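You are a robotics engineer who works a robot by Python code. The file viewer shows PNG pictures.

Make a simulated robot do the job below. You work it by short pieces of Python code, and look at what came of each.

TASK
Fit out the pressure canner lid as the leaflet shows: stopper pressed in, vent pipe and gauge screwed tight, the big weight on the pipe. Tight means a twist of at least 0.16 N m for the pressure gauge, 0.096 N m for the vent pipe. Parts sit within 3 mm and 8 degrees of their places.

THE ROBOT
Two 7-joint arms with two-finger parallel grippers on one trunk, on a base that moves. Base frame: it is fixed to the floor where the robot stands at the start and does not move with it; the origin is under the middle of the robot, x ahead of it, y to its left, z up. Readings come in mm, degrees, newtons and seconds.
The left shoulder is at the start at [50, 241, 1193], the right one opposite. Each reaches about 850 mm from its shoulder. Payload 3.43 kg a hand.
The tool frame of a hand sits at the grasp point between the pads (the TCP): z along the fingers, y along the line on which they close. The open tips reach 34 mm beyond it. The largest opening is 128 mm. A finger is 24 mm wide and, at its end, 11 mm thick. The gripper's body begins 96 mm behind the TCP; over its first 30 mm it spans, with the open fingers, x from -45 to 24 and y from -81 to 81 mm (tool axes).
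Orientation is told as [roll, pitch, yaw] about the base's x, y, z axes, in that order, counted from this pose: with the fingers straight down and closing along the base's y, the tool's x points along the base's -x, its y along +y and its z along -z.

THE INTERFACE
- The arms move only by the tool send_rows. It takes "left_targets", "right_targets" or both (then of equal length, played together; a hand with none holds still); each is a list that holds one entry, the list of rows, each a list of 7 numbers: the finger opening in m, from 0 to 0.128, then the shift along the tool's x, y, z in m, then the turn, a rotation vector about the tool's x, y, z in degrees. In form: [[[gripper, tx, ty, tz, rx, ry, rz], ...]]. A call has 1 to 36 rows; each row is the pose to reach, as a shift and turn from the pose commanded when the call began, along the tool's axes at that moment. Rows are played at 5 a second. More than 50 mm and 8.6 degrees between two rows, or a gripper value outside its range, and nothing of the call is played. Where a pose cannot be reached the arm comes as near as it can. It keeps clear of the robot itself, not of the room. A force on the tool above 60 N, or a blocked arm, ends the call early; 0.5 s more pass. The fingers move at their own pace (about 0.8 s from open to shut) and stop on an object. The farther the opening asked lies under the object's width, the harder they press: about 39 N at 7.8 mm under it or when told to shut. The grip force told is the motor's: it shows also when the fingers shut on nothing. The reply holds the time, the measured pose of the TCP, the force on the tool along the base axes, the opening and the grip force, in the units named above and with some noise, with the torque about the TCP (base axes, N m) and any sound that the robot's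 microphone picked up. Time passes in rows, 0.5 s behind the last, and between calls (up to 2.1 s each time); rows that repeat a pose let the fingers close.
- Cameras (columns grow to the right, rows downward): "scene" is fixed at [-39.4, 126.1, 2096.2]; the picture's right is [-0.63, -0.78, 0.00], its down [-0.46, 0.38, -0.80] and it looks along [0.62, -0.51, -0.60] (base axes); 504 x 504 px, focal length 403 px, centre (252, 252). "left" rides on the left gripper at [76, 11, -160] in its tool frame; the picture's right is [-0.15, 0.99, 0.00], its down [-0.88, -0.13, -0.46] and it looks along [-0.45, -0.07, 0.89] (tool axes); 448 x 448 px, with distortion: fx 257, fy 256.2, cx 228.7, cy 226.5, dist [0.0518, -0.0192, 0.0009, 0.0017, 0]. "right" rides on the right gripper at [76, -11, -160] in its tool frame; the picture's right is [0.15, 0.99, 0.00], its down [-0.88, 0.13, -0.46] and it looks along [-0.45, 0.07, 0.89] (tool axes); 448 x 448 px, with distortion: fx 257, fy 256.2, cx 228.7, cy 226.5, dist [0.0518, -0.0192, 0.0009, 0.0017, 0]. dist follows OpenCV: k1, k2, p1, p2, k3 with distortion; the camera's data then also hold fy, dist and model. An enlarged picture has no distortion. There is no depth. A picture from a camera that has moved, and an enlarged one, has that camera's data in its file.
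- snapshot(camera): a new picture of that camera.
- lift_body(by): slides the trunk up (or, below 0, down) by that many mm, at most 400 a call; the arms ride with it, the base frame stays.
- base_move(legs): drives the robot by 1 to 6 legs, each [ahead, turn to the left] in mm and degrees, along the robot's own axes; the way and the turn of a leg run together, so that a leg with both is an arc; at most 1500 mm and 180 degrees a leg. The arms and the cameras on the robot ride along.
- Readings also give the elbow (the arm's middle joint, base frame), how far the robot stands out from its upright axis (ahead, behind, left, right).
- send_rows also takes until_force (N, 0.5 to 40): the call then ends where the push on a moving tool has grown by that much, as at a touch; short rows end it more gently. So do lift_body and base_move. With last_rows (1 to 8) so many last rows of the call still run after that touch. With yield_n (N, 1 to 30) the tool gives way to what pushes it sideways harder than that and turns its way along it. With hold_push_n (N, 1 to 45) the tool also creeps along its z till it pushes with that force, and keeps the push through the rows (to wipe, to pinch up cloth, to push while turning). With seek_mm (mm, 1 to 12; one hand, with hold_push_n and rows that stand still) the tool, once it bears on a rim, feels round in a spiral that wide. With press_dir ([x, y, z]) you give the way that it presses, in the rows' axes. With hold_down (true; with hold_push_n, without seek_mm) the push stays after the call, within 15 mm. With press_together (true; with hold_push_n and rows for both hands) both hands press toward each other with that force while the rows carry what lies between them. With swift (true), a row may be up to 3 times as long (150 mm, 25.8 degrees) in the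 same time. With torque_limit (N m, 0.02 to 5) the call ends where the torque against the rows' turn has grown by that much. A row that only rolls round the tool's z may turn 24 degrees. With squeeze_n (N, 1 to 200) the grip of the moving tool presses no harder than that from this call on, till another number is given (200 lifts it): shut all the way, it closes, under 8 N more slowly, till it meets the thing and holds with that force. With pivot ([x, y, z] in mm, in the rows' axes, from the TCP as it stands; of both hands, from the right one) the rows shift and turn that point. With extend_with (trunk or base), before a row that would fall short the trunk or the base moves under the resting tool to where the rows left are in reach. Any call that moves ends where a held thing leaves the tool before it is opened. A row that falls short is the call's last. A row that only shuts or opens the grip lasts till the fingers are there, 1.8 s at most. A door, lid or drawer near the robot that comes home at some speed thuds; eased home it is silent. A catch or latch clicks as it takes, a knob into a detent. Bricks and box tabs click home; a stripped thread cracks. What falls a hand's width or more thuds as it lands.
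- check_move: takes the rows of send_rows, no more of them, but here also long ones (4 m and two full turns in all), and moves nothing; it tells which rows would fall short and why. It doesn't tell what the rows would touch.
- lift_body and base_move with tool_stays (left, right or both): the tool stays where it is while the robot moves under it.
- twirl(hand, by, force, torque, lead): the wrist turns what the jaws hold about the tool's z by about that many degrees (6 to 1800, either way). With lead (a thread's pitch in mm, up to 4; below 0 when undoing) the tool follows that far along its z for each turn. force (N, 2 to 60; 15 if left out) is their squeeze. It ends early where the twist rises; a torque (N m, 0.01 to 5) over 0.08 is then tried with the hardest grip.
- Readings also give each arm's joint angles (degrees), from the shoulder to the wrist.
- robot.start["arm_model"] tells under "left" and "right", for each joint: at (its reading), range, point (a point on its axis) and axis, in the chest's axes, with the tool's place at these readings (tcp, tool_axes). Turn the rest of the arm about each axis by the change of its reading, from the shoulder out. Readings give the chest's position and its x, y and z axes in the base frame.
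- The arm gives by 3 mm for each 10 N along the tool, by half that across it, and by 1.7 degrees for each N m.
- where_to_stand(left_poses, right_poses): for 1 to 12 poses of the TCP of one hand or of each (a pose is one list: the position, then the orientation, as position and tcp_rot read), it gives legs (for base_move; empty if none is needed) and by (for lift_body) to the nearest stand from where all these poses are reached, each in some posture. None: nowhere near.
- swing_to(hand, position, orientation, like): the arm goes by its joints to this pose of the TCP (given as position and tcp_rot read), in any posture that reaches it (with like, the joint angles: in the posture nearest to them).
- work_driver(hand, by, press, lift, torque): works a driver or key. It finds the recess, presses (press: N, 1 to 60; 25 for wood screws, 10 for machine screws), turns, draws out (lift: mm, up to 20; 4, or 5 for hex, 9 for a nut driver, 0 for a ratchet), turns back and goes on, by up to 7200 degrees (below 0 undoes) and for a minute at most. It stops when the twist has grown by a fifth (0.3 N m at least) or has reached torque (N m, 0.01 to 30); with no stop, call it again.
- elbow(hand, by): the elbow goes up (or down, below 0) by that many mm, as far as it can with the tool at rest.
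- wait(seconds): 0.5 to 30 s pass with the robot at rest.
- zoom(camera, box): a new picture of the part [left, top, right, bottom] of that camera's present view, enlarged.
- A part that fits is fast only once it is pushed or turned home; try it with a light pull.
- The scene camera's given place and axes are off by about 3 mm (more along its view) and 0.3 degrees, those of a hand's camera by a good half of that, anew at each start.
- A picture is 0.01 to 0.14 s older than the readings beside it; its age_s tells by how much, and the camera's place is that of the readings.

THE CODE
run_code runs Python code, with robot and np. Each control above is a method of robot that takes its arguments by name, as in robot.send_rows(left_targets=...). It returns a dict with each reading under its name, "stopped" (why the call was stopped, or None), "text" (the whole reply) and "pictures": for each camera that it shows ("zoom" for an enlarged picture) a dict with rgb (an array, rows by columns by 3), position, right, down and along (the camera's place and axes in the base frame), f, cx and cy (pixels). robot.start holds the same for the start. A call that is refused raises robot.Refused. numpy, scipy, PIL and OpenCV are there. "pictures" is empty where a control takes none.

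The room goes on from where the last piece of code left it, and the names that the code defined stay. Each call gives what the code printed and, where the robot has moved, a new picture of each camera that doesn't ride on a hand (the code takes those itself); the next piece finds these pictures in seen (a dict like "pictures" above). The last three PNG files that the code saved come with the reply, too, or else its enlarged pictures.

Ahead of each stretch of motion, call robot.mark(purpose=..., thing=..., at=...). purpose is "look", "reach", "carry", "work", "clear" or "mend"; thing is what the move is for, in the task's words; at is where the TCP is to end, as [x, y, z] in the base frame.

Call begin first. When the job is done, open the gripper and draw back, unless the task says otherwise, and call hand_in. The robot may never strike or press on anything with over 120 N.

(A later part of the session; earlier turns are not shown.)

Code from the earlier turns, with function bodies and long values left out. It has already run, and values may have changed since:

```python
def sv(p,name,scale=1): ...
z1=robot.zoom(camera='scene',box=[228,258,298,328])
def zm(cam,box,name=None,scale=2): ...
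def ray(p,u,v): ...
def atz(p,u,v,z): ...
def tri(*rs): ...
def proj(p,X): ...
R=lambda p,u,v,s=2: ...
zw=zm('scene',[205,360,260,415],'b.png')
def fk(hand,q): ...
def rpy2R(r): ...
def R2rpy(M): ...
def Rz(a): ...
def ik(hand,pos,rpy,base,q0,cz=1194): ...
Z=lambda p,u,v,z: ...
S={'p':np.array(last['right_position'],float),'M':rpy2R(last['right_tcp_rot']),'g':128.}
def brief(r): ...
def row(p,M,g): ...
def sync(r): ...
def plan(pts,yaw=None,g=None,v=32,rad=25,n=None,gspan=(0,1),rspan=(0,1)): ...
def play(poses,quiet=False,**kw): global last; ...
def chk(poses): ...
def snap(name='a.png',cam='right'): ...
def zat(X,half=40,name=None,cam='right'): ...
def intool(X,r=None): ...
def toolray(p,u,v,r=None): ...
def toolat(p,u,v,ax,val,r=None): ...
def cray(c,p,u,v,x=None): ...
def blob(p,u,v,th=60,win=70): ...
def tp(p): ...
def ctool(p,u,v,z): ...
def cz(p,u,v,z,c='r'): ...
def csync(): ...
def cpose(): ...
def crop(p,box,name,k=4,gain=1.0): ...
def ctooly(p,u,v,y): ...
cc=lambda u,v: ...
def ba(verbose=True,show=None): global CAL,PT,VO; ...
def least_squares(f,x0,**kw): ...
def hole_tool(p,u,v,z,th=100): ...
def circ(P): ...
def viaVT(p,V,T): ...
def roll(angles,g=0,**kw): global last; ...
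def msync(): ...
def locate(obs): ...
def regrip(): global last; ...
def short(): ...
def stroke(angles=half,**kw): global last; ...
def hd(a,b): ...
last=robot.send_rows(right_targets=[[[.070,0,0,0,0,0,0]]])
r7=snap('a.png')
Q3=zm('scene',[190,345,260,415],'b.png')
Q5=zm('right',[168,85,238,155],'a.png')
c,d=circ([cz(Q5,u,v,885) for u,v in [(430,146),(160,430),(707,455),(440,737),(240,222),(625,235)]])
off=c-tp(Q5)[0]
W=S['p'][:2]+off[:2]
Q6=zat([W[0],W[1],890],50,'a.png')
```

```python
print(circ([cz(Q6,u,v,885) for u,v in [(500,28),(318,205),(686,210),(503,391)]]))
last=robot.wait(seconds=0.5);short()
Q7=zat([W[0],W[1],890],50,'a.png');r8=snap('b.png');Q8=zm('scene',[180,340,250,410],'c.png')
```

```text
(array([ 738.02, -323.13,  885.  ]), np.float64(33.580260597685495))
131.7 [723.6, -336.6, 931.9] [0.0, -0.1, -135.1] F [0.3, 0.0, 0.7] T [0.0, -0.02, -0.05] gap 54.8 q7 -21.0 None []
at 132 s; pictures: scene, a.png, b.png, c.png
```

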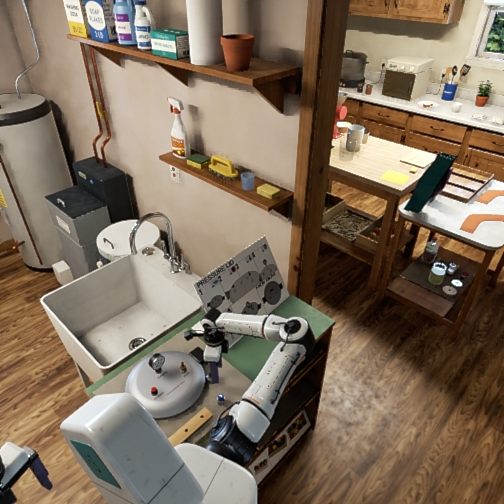

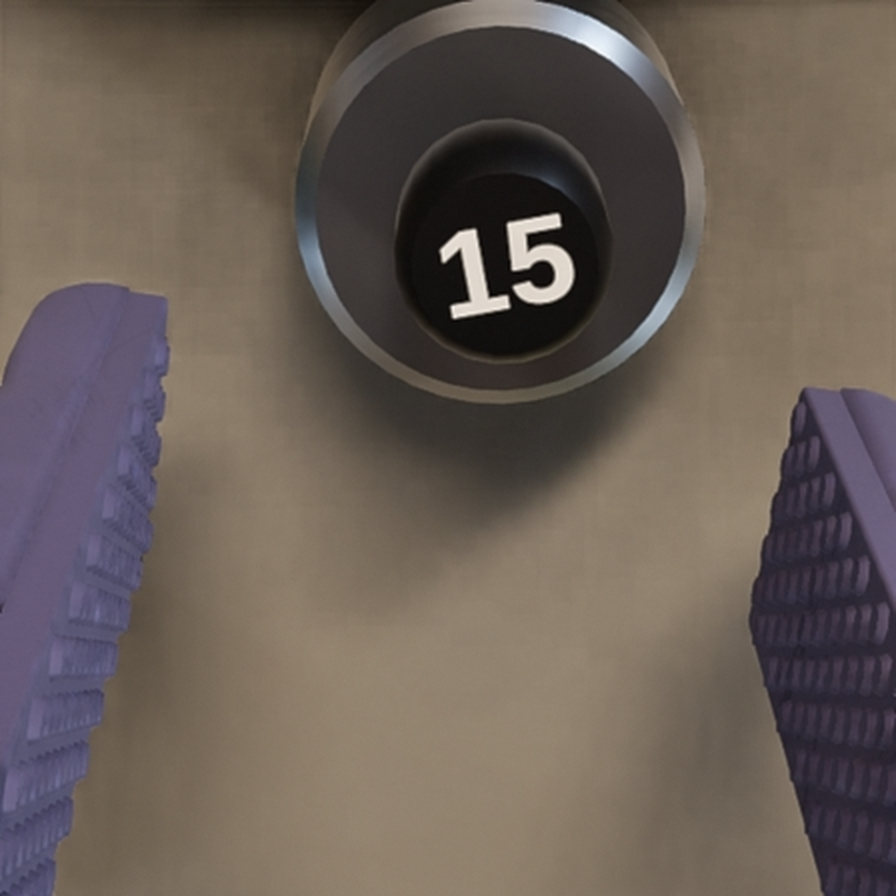

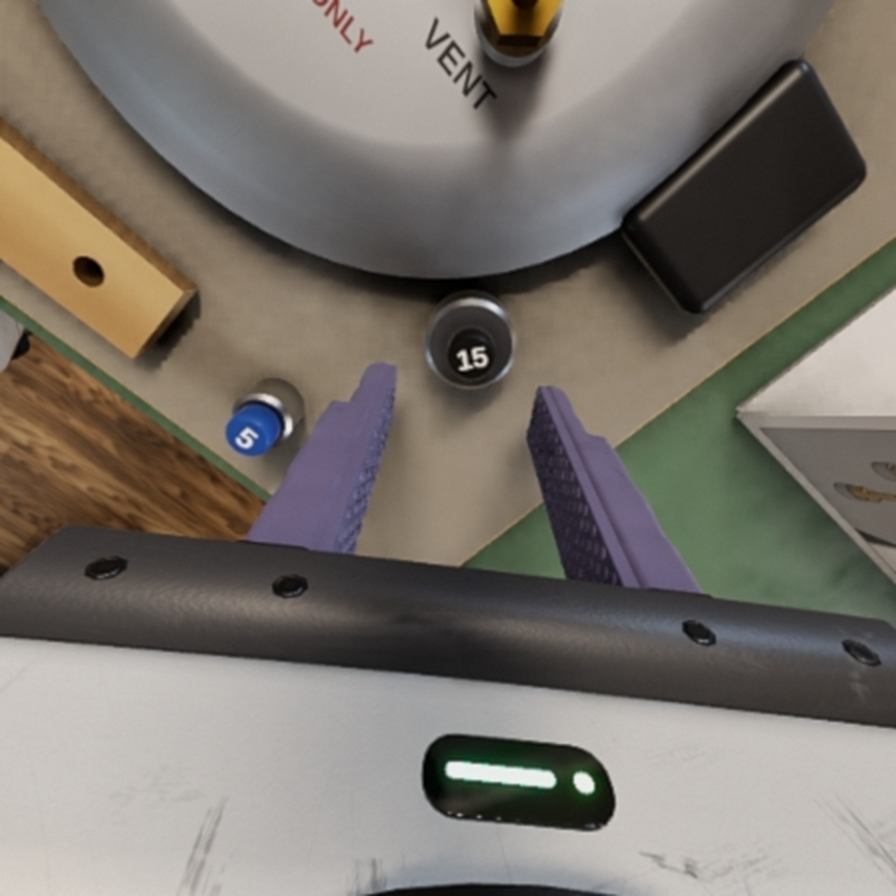

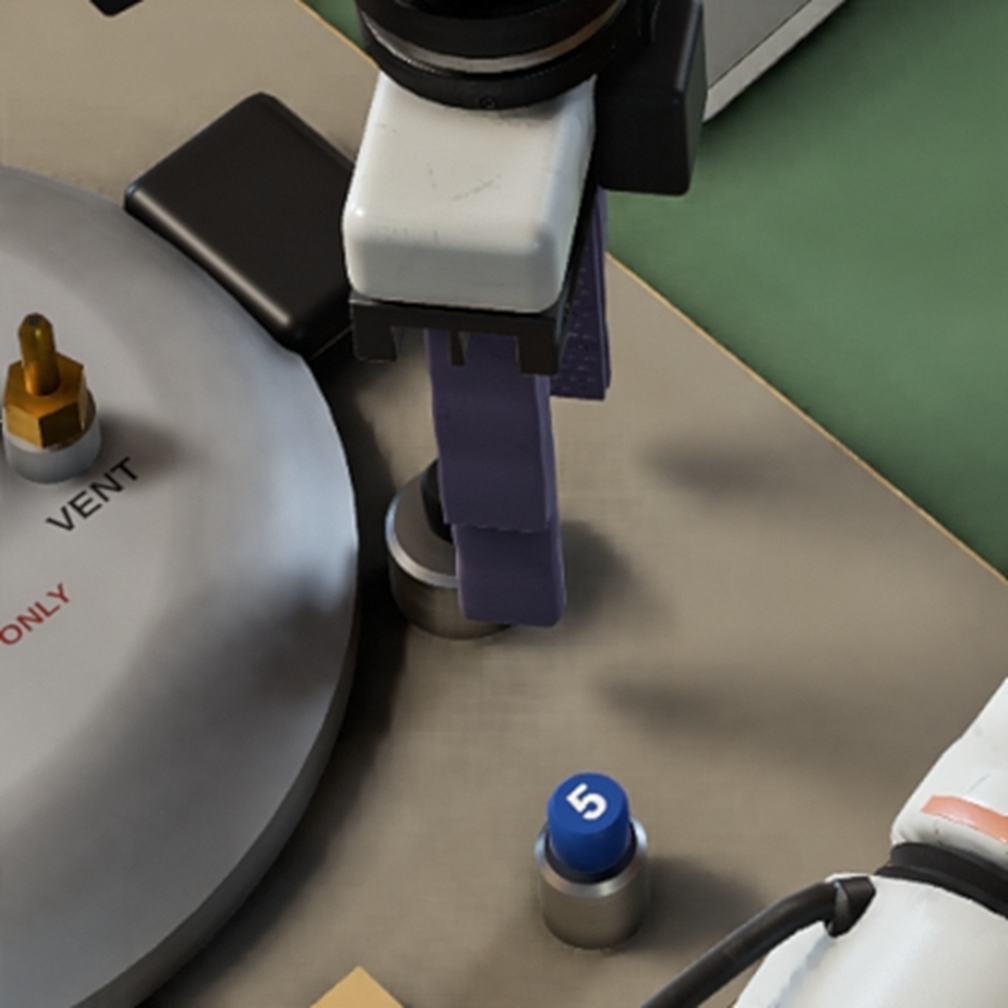

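```python
c,d=circ([cz(Q7,u,v,885) for u,v in [(500,26),(318,203),(686,208),(503,389)]]);off=c-tp(Q7)[0];W=S['p'][:2]+off[:2];print(W)
robot.mark(purpose='reach',thing='big weight',at=[738,-323,903])
play(plan([[W[0],W[1],924],[W[0],W[1],903]],rad=10,n=4));cpose()
Q9=zat([W[0],W[1],885],50,'a.png')
```

```text
[ 738.32 -323.9 ]
time_s: 132.8
right_position: [737.8, -323.5, 903.5]
right_tcp_rot: [0.0, -0.2, -135.2]
right_force: [0.3, -0.3, -0.6]
right_torque: [0.0, 0.01, -0.03]
right_finger_gap: 54.8
right_grip_force: 0.1
right_joint angles: [37.9, 102.6, -57.5, 100.6, -83.3, 70.0, -18.6]
right_elbow: [477.7, -428.1, 1238.6]
right joints allow a turn about the tool's z of: [190.0, -150.0] | stopped: None
cmd [ 738.32 -323.9   903.  ] [   0.    0. -135.]
cam tcp [ 738.13 -323.73  901.51] [  -0.04   -0.24 -135.24]
at 133 s; pictures: scene, a.png
```

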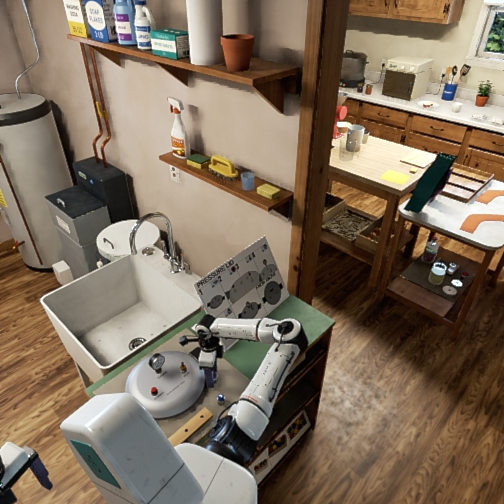

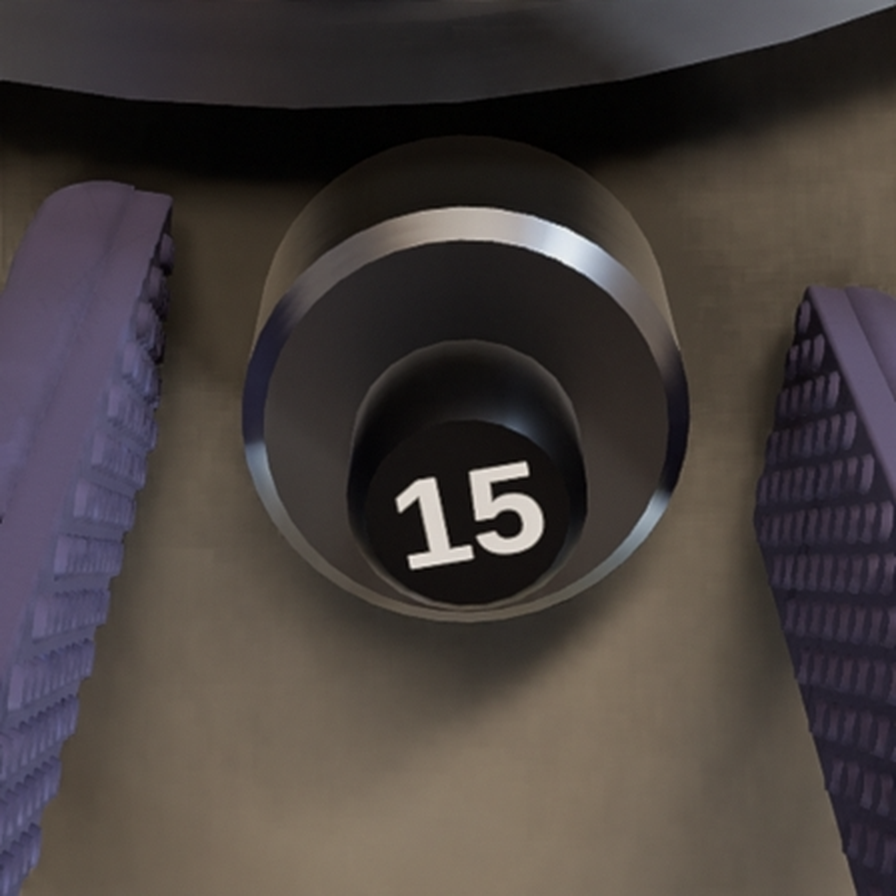

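```python
for z in (17,18,19): print(circ([ctool(Q9,u,v,z) for u,v in [(466,240),(264,425),(668,428),(468,612)]]),ctool(Q9,468,512,z-16.3))
play([(S['p'],S['M'],0)],quiet=True);short()
assert 33<last['right_finger_gap']<39
Q10=zat([W[0],W[1],885],50,'b.png')
robot.mark(purpose='carry',thing='big weight',at=[807.5,-249.4,1022])
p0=S['p'].copy()
play(plan([[p0[0],p0[1],1015],[807.8,-249.8,1022]],rad=45,v=30));cpose()
rR=last;R1=zat([807.5,-249.4,960],55,'a.png');R2=zat([807.5,-249.3,950],18,'c.png','scene')
```

```text
(array([ 0.41, -0.82, 17.  ]), np.float64(33.76316840358441)) [ 0.74 -0.8   0.7 ]
(array([-0.01, -0.75, 18.  ]), np.float64(33.95321246817224)) [ 0.28 -0.73  1.7 ]
(array([-0.42, -0.68, 19.  ]), np.float64(34.14325653276006)) [-0.18 -0.65  2.7 ]
134.0 [737.4, -323.4, 903.6] [0.0, -0.1, -135.1] F [-0.3, 0.3, -0.5] T [0.03, 0.01, 0.03] gap 36.9 q7 -18.6 None []
time_s: 136.3
right_position: [808.2, -248.3, 1022.4]
right_tcp_rot: [0.0, -0.1, -135.2]
right_force: [-1.0, -0.1, -2.3]
right_torque: [0.03, 0.0, 0.0]
right_finger_gap: 36.9
right_grip_force: 39.1
right_joint angles: [49.2, 76.7, -28.6, 89.4, -99.5, 111.2, -12.5]
right_elbow: [559.9, -382.6, 1154.3]
right joints allow a turn about the tool's z of: [180.0, -160.0] | stopped: None
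cmd [ 807.8 -249.8 1022. ] [   0.    0. -135.]
cam tcp [ 807.71 -248.81 1021.09] [   0.     -0.22 -135.2 ]
at 136 s; pictures: scene, b.png, a.png, c.png
```

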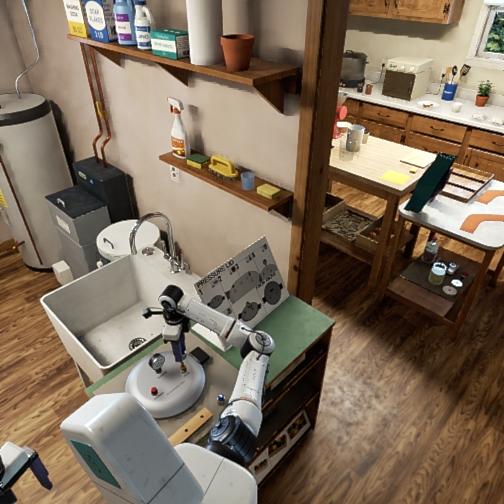

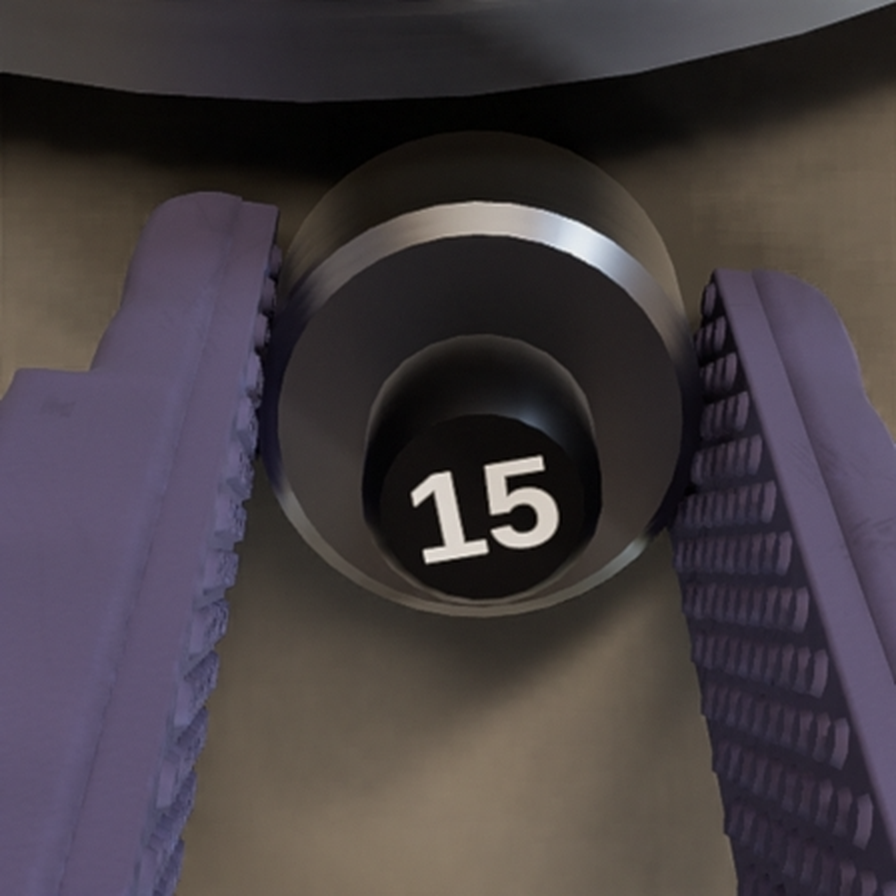

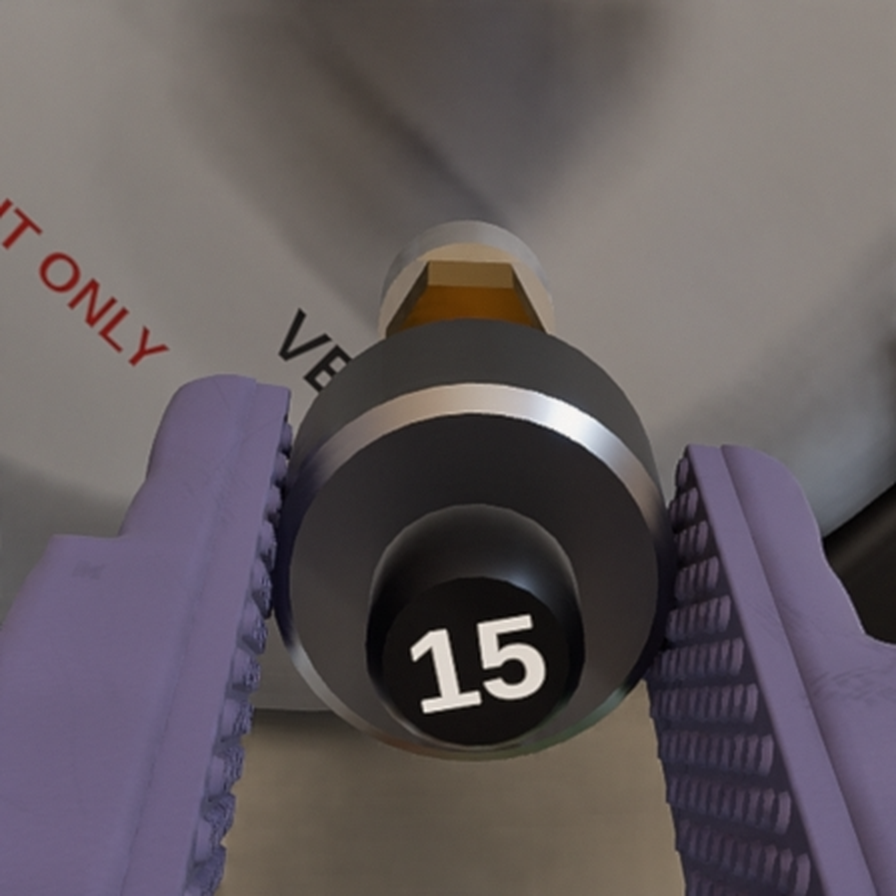

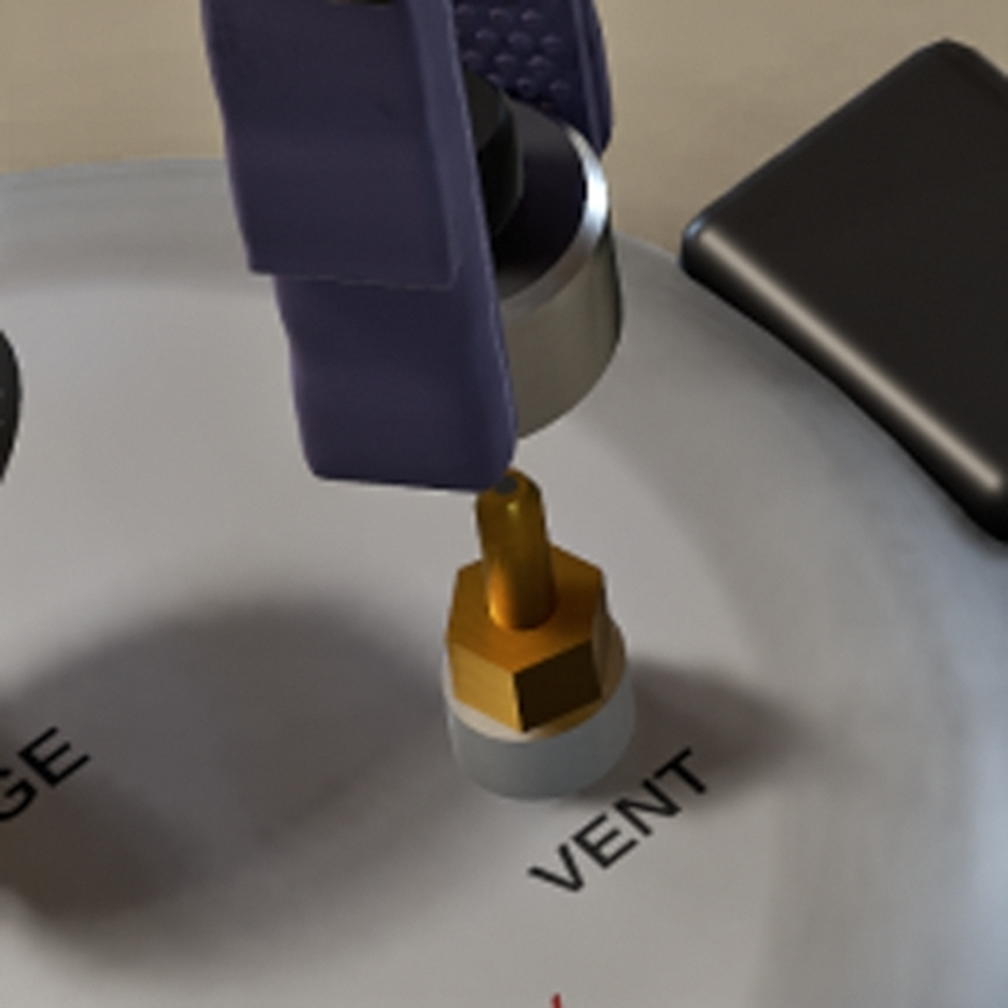

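```python
def hexc(p,a,b,z):
    A,B=ctool(p,*a,z),ctool(p,*b,z);m=(A+B)/2;e=(B-A)/np.linalg.norm(B-A);n=np.array([-e[1],e[0],0]);return m+n*9.08,np.linalg.norm(B-A)
zt=1021.8-915
c1=hexc(R1,(425,286),(515,289),zt-12.15);c2=hexc(R1,(429,261),(514,265),zt)
wc=circ([ctool(R1,u,v,17.5) for u,v in [(474,412),(290,582),(658,583),(476,751)]])
print(c1,c2,circ([ctool(R1,u,v,zt) for u,v in [(468,243),(381,325),(554,327)]]),wc)
M=tp(R1)[1];d=M@((c1[0]+c2[0])/2-wc[0]);print(d)
assert np.linalg.norm(d[:2])<4
q=S['p']+[d[0],d[1],-26]
robot.mark(purpose='carry',thing='big weight',at=[807.5,-249.4,972])
play(plan([[q[0],q[1],q[2]+14],q],n=3));cpose()
R3=zat([807.5,-249.4,935],55,'a.png');R4=zat([807.5,-249.3,950],18,'c.png','scene')
```

```text
(array([-0.86,  0.13, 94.65]), np.float64(11.096873297214557)) (array([ -0.87,   0.3 , 106.8 ]), np.float64(10.927614835207498)) (array([ -0.51,   0.18, 106.8 ]), np.float64(22.538668788260402)) (array([ 0.65, -0.01, 17.5 ]), np.float64(33.78348354706427))
[ -1.15  -1.45 -83.22]
time_s: 137.3
right_position: [806.4, -249.7, 996.6]
right_tcp_rot: [-0.1, -0.1, -135.1]
right_force: [-0.6, -0.3, -1.8]
right_torque: [-0.03, 0.01, 0.0]
right_finger_gap: 36.9
right_grip_force: 39.0
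right_joint angles: [44.5, 78.5, -29.3, 90.4, -98.4, 105.8, -12.4]
right_elbow: [553.4, -388.5, 1151.8]
right joints allow a turn about the tool's z of: [180.0, -160.0] | stopped: None
cmd [ 806.65 -251.25  996.  ] [   0.    0. -135.]
cam tcp [ 807.62 -249.18  995.55] [  -0.14   -0.29 -135.18]
at 137 s; pictures: scene, a.png, c.png
```

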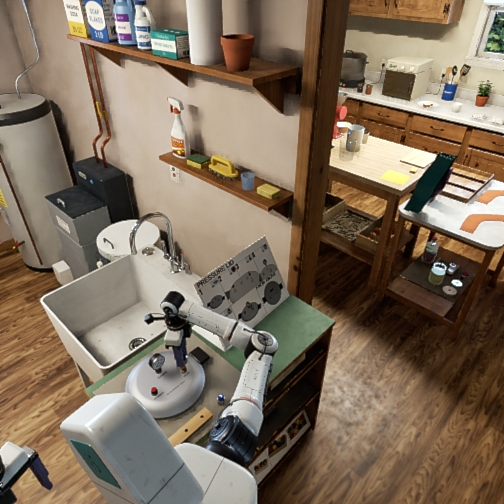

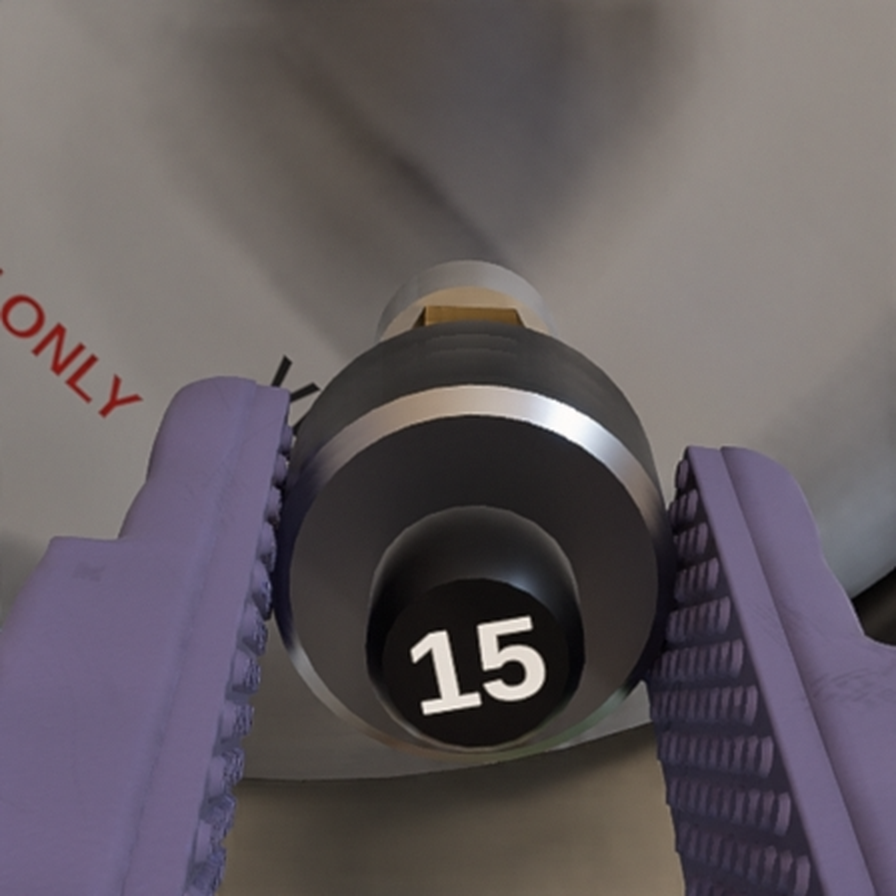

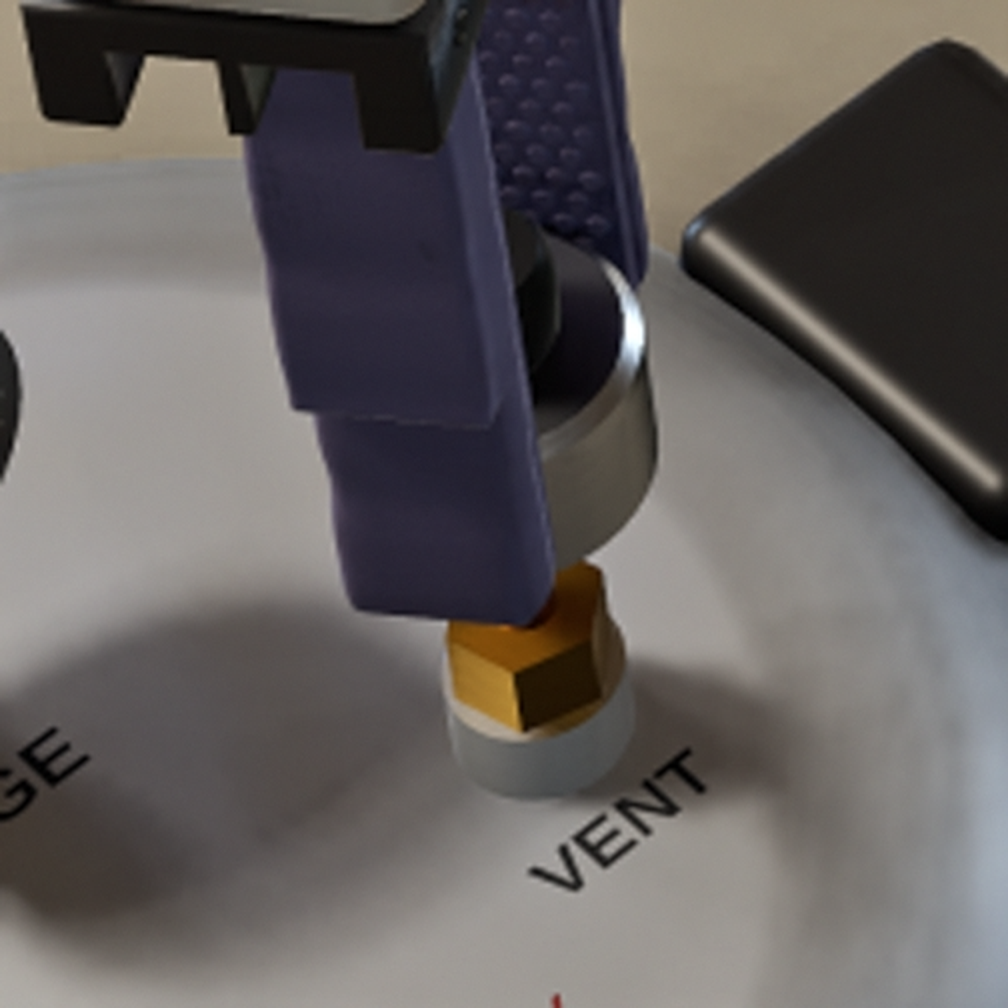

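```python
c2=hexc(R3,(425,306),(517,310),996-915);d=tp(R3)[1]@(c2[0]-wc[0]);print(c2,d)
assert np.linalg.norm(d[:2])<2
q=S['p']+[d[0],d[1],-2]
pl=[(q+[0,0,-2.8*k],S['M'],0) for k in range(11)]
play(pl,until_force=4);cpose()
R5=zat([807.5,-249.4,935],55,'a.png');R6=zat([807.5,-249.3,950],18,'c.png','scene')
```

```text
(array([ 0.48, -0.15, 81.  ]), np.float64(10.793227439645696)) [ -0.56  -0.14 -63.5 ]
time_s: 139.9
right_position: [806.6, -250.4, 973.9]
right_tcp_rot: [-0.1, -0.1, -135.1]
right_force: [0.7, 1.5, -2.5]
right_torque: [0.08, -0.02, -0.03]
right_finger_gap: 36.9
right_grip_force: 38.3
right_joint angles: [41.1, 79.4, -30.3, 90.8, -97.9, 101.4, -12.4]
right_elbow: [548.9, -392.4, 1154.7]
right joints allow a turn about the tool's z of: [180.0, -160.0]
stopped in row 10 (right hand): the force on the tool changed by as much as was asked; the commanded pose now lies on the row's line, as far along as the tool got | stopped: stopped in row 10 (right hand): the force on the tool changed by as much as was asked; the commanded pose now lies on the row's line, as far along as the tool got
cmd [ 806.1  -251.39  966.  ] [   0.    0. -135.]
cam tcp [ 806.2  -250.73  973.16] [  -0.02   -0.2  -135.19]
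at 140 s; pictures: scene, a.png, c.png
```

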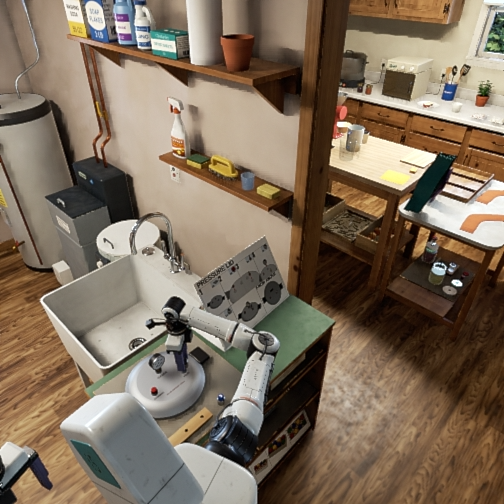

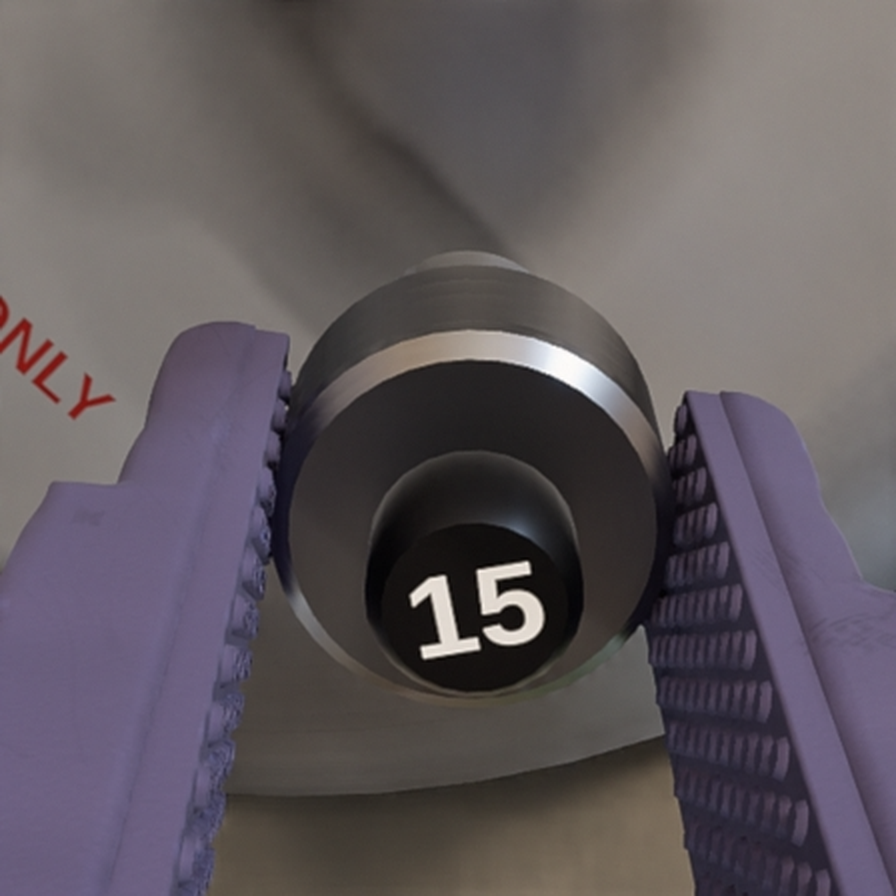

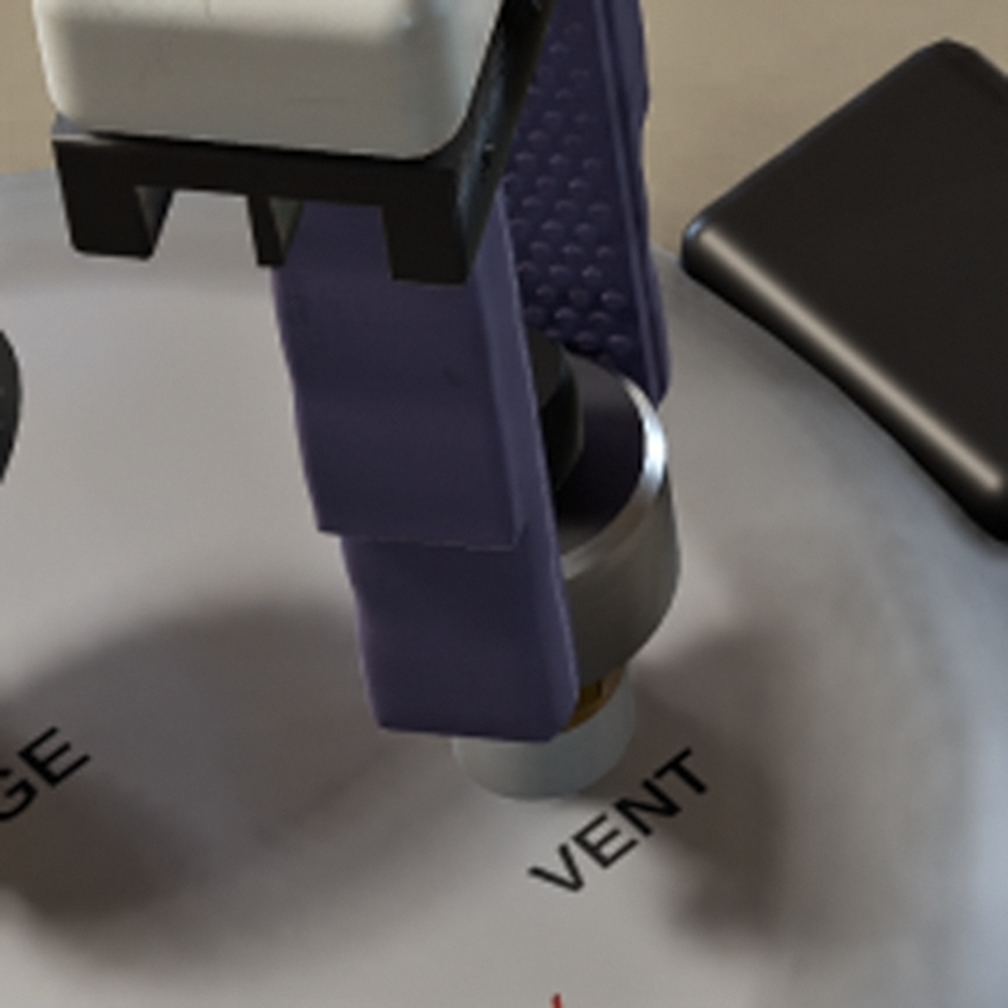

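```python
robot.mark(purpose='clear',thing='big weight',at=[745,-285,1075])
last=robot.send_rows(right_targets=[[[.054,0,0,0,0,0,0]]]);short()
T1=zat([807.5,-249.4,935],55,'a.png')
p=msync();S['g']=54
play(plan([[p[0],p[1],1055],[745,-285,1075]],rad=25,v=32));cpose()
T2=zat([830,-190,935],30,'c.png','scene');r9=snap('b.png')
```

```text
140.6 [805.0, -250.7, 974.8] [-0.1, -0.1, -135.2] F [-0.9, 0.0, -0.3] T [0.0, 0.0, 0.05] gap 54.0 q7 -12.5 None []
time_s: 142.3
right_position: [744.6, -284.8, 1074.6]
right_tcp_rot: [0.0, 0.0, -135.1]
right_force: [-0.3, 0.3, 0.6]
right_torque: [-0.04, 0.04, 0.03]
right_finger_gap: 54.0
right_grip_force: 0.0
right_joint angles: [49.7, 95.8, -31.8, 99.7, -83.0, 107.0, -11.7]
right_elbow: [497.1, -425.5, 1219.5]
right joints allow a turn about the tool's z of: [180.0, -160.0] | stopped: None
cmd [ 745. -285. 1075.] [  -0.08   -0.17 -135.19]
cam tcp [ 743.94 -285.25 1072.92] [  -0.04   -0.02 -135.18]
at 142 s; pictures: scene, a.png, c.png, b.png
```

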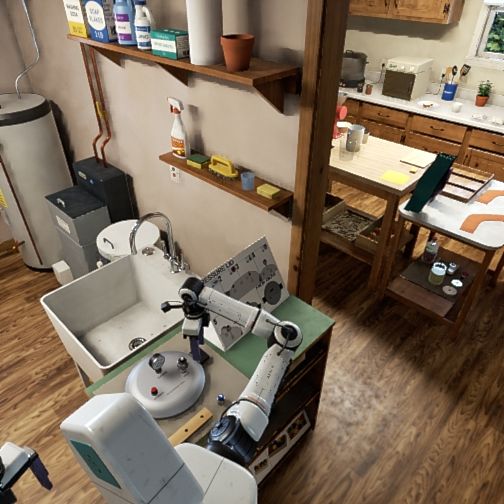

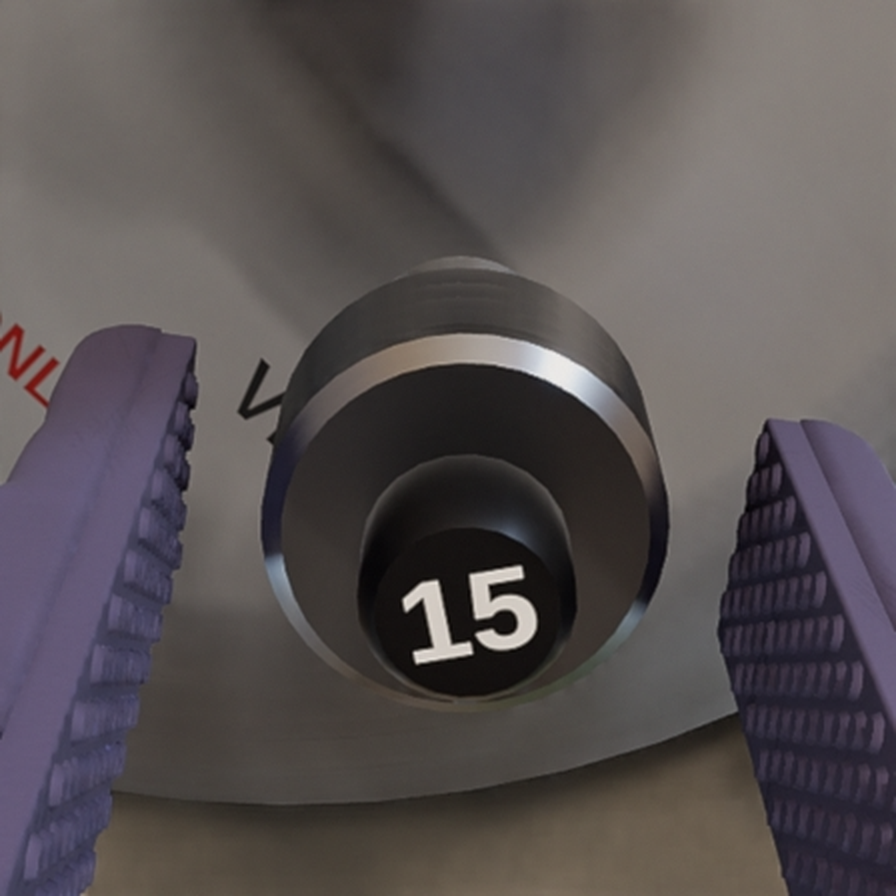

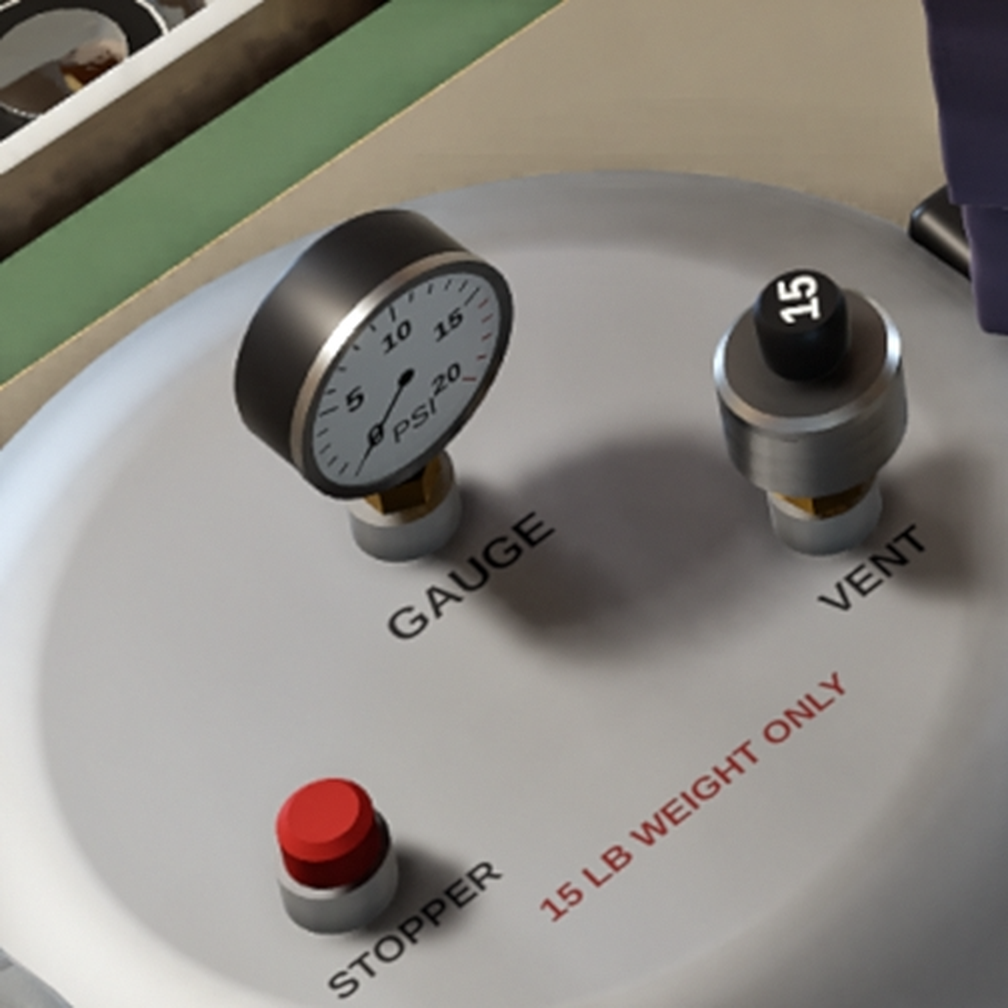

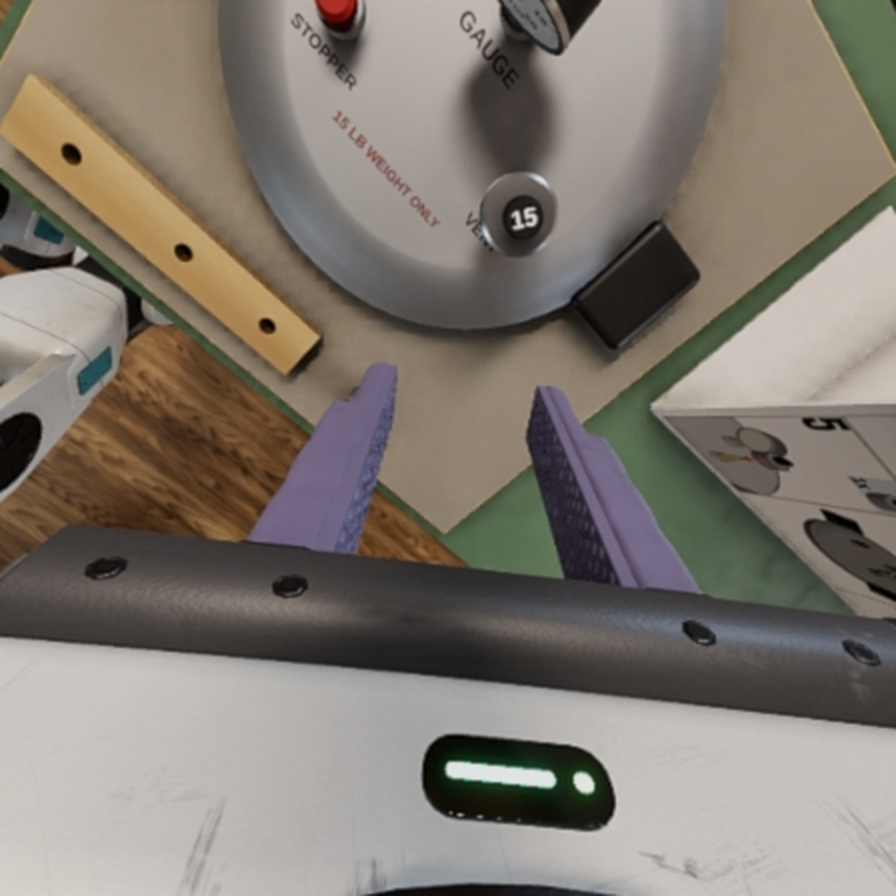

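```python
U1=zat([807.5,-249.4,960],28,'a.png')
crop(z1['pictures']['zoom'],[230,610,410,790],'b.png',5,1.6)
print(tri(cray('r',r9,523,218),cray('s',T2,798,298)))
```

```text
(array([ 804.17, -249.11,  975.48]), [0.36763753666836946, 0.24994403217665456])
at 142 s; pictures: a.png, b.png
```

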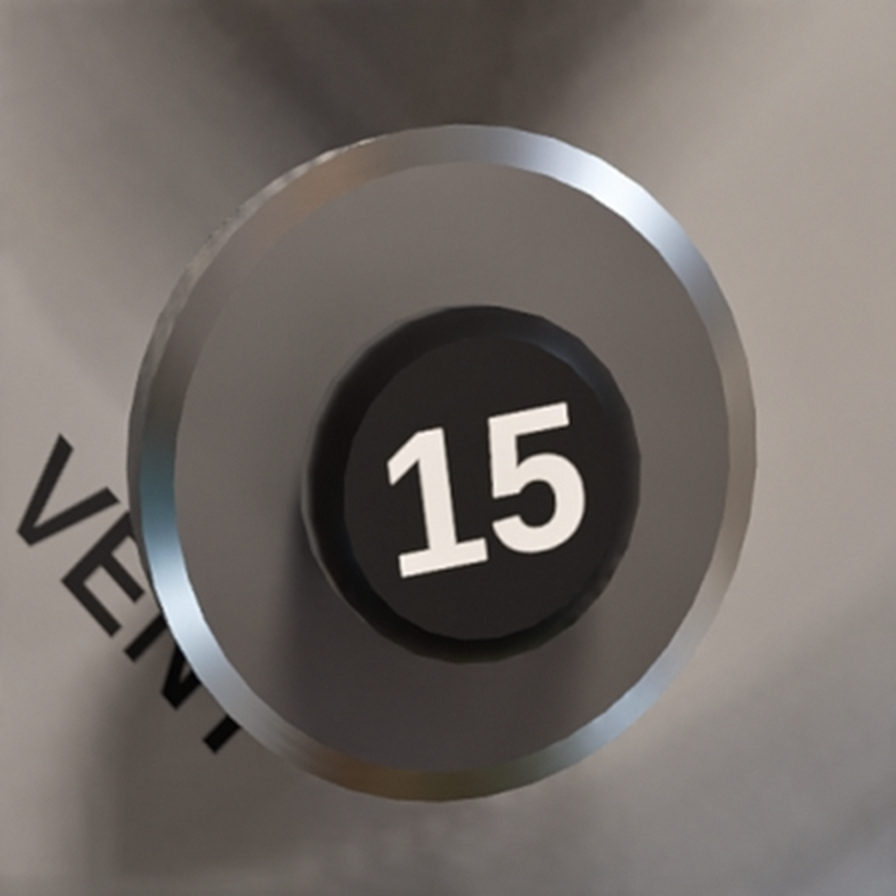

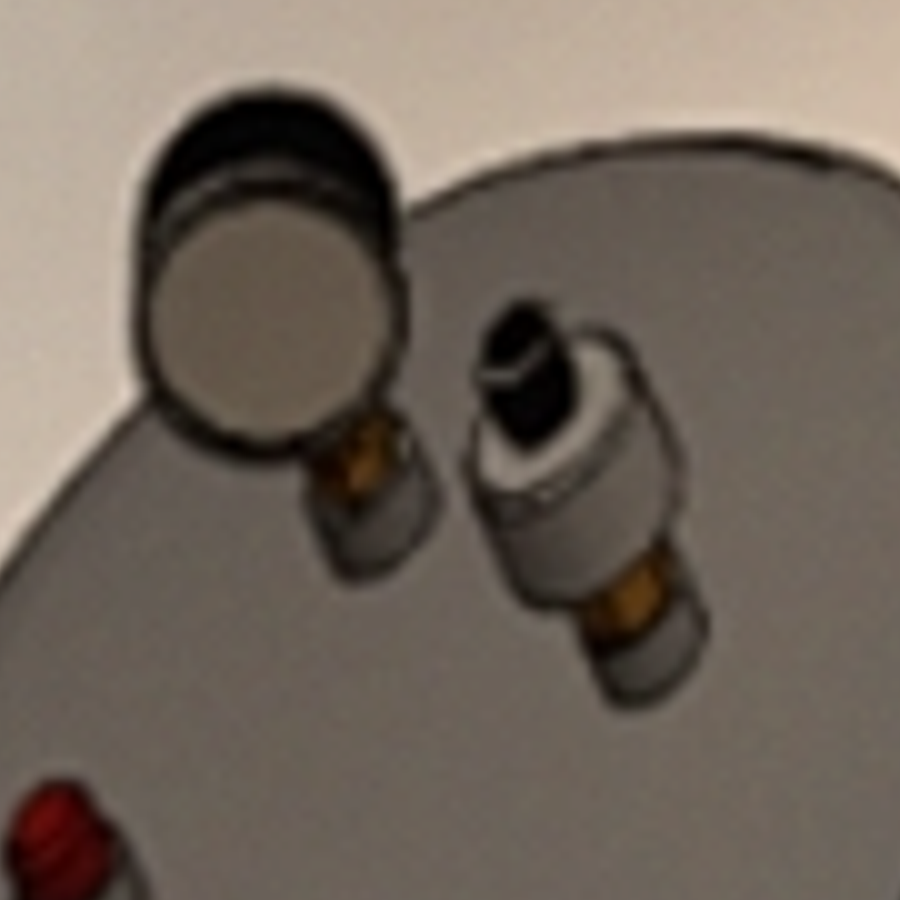

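Request:
hand_in()

```text
Handed in.
```

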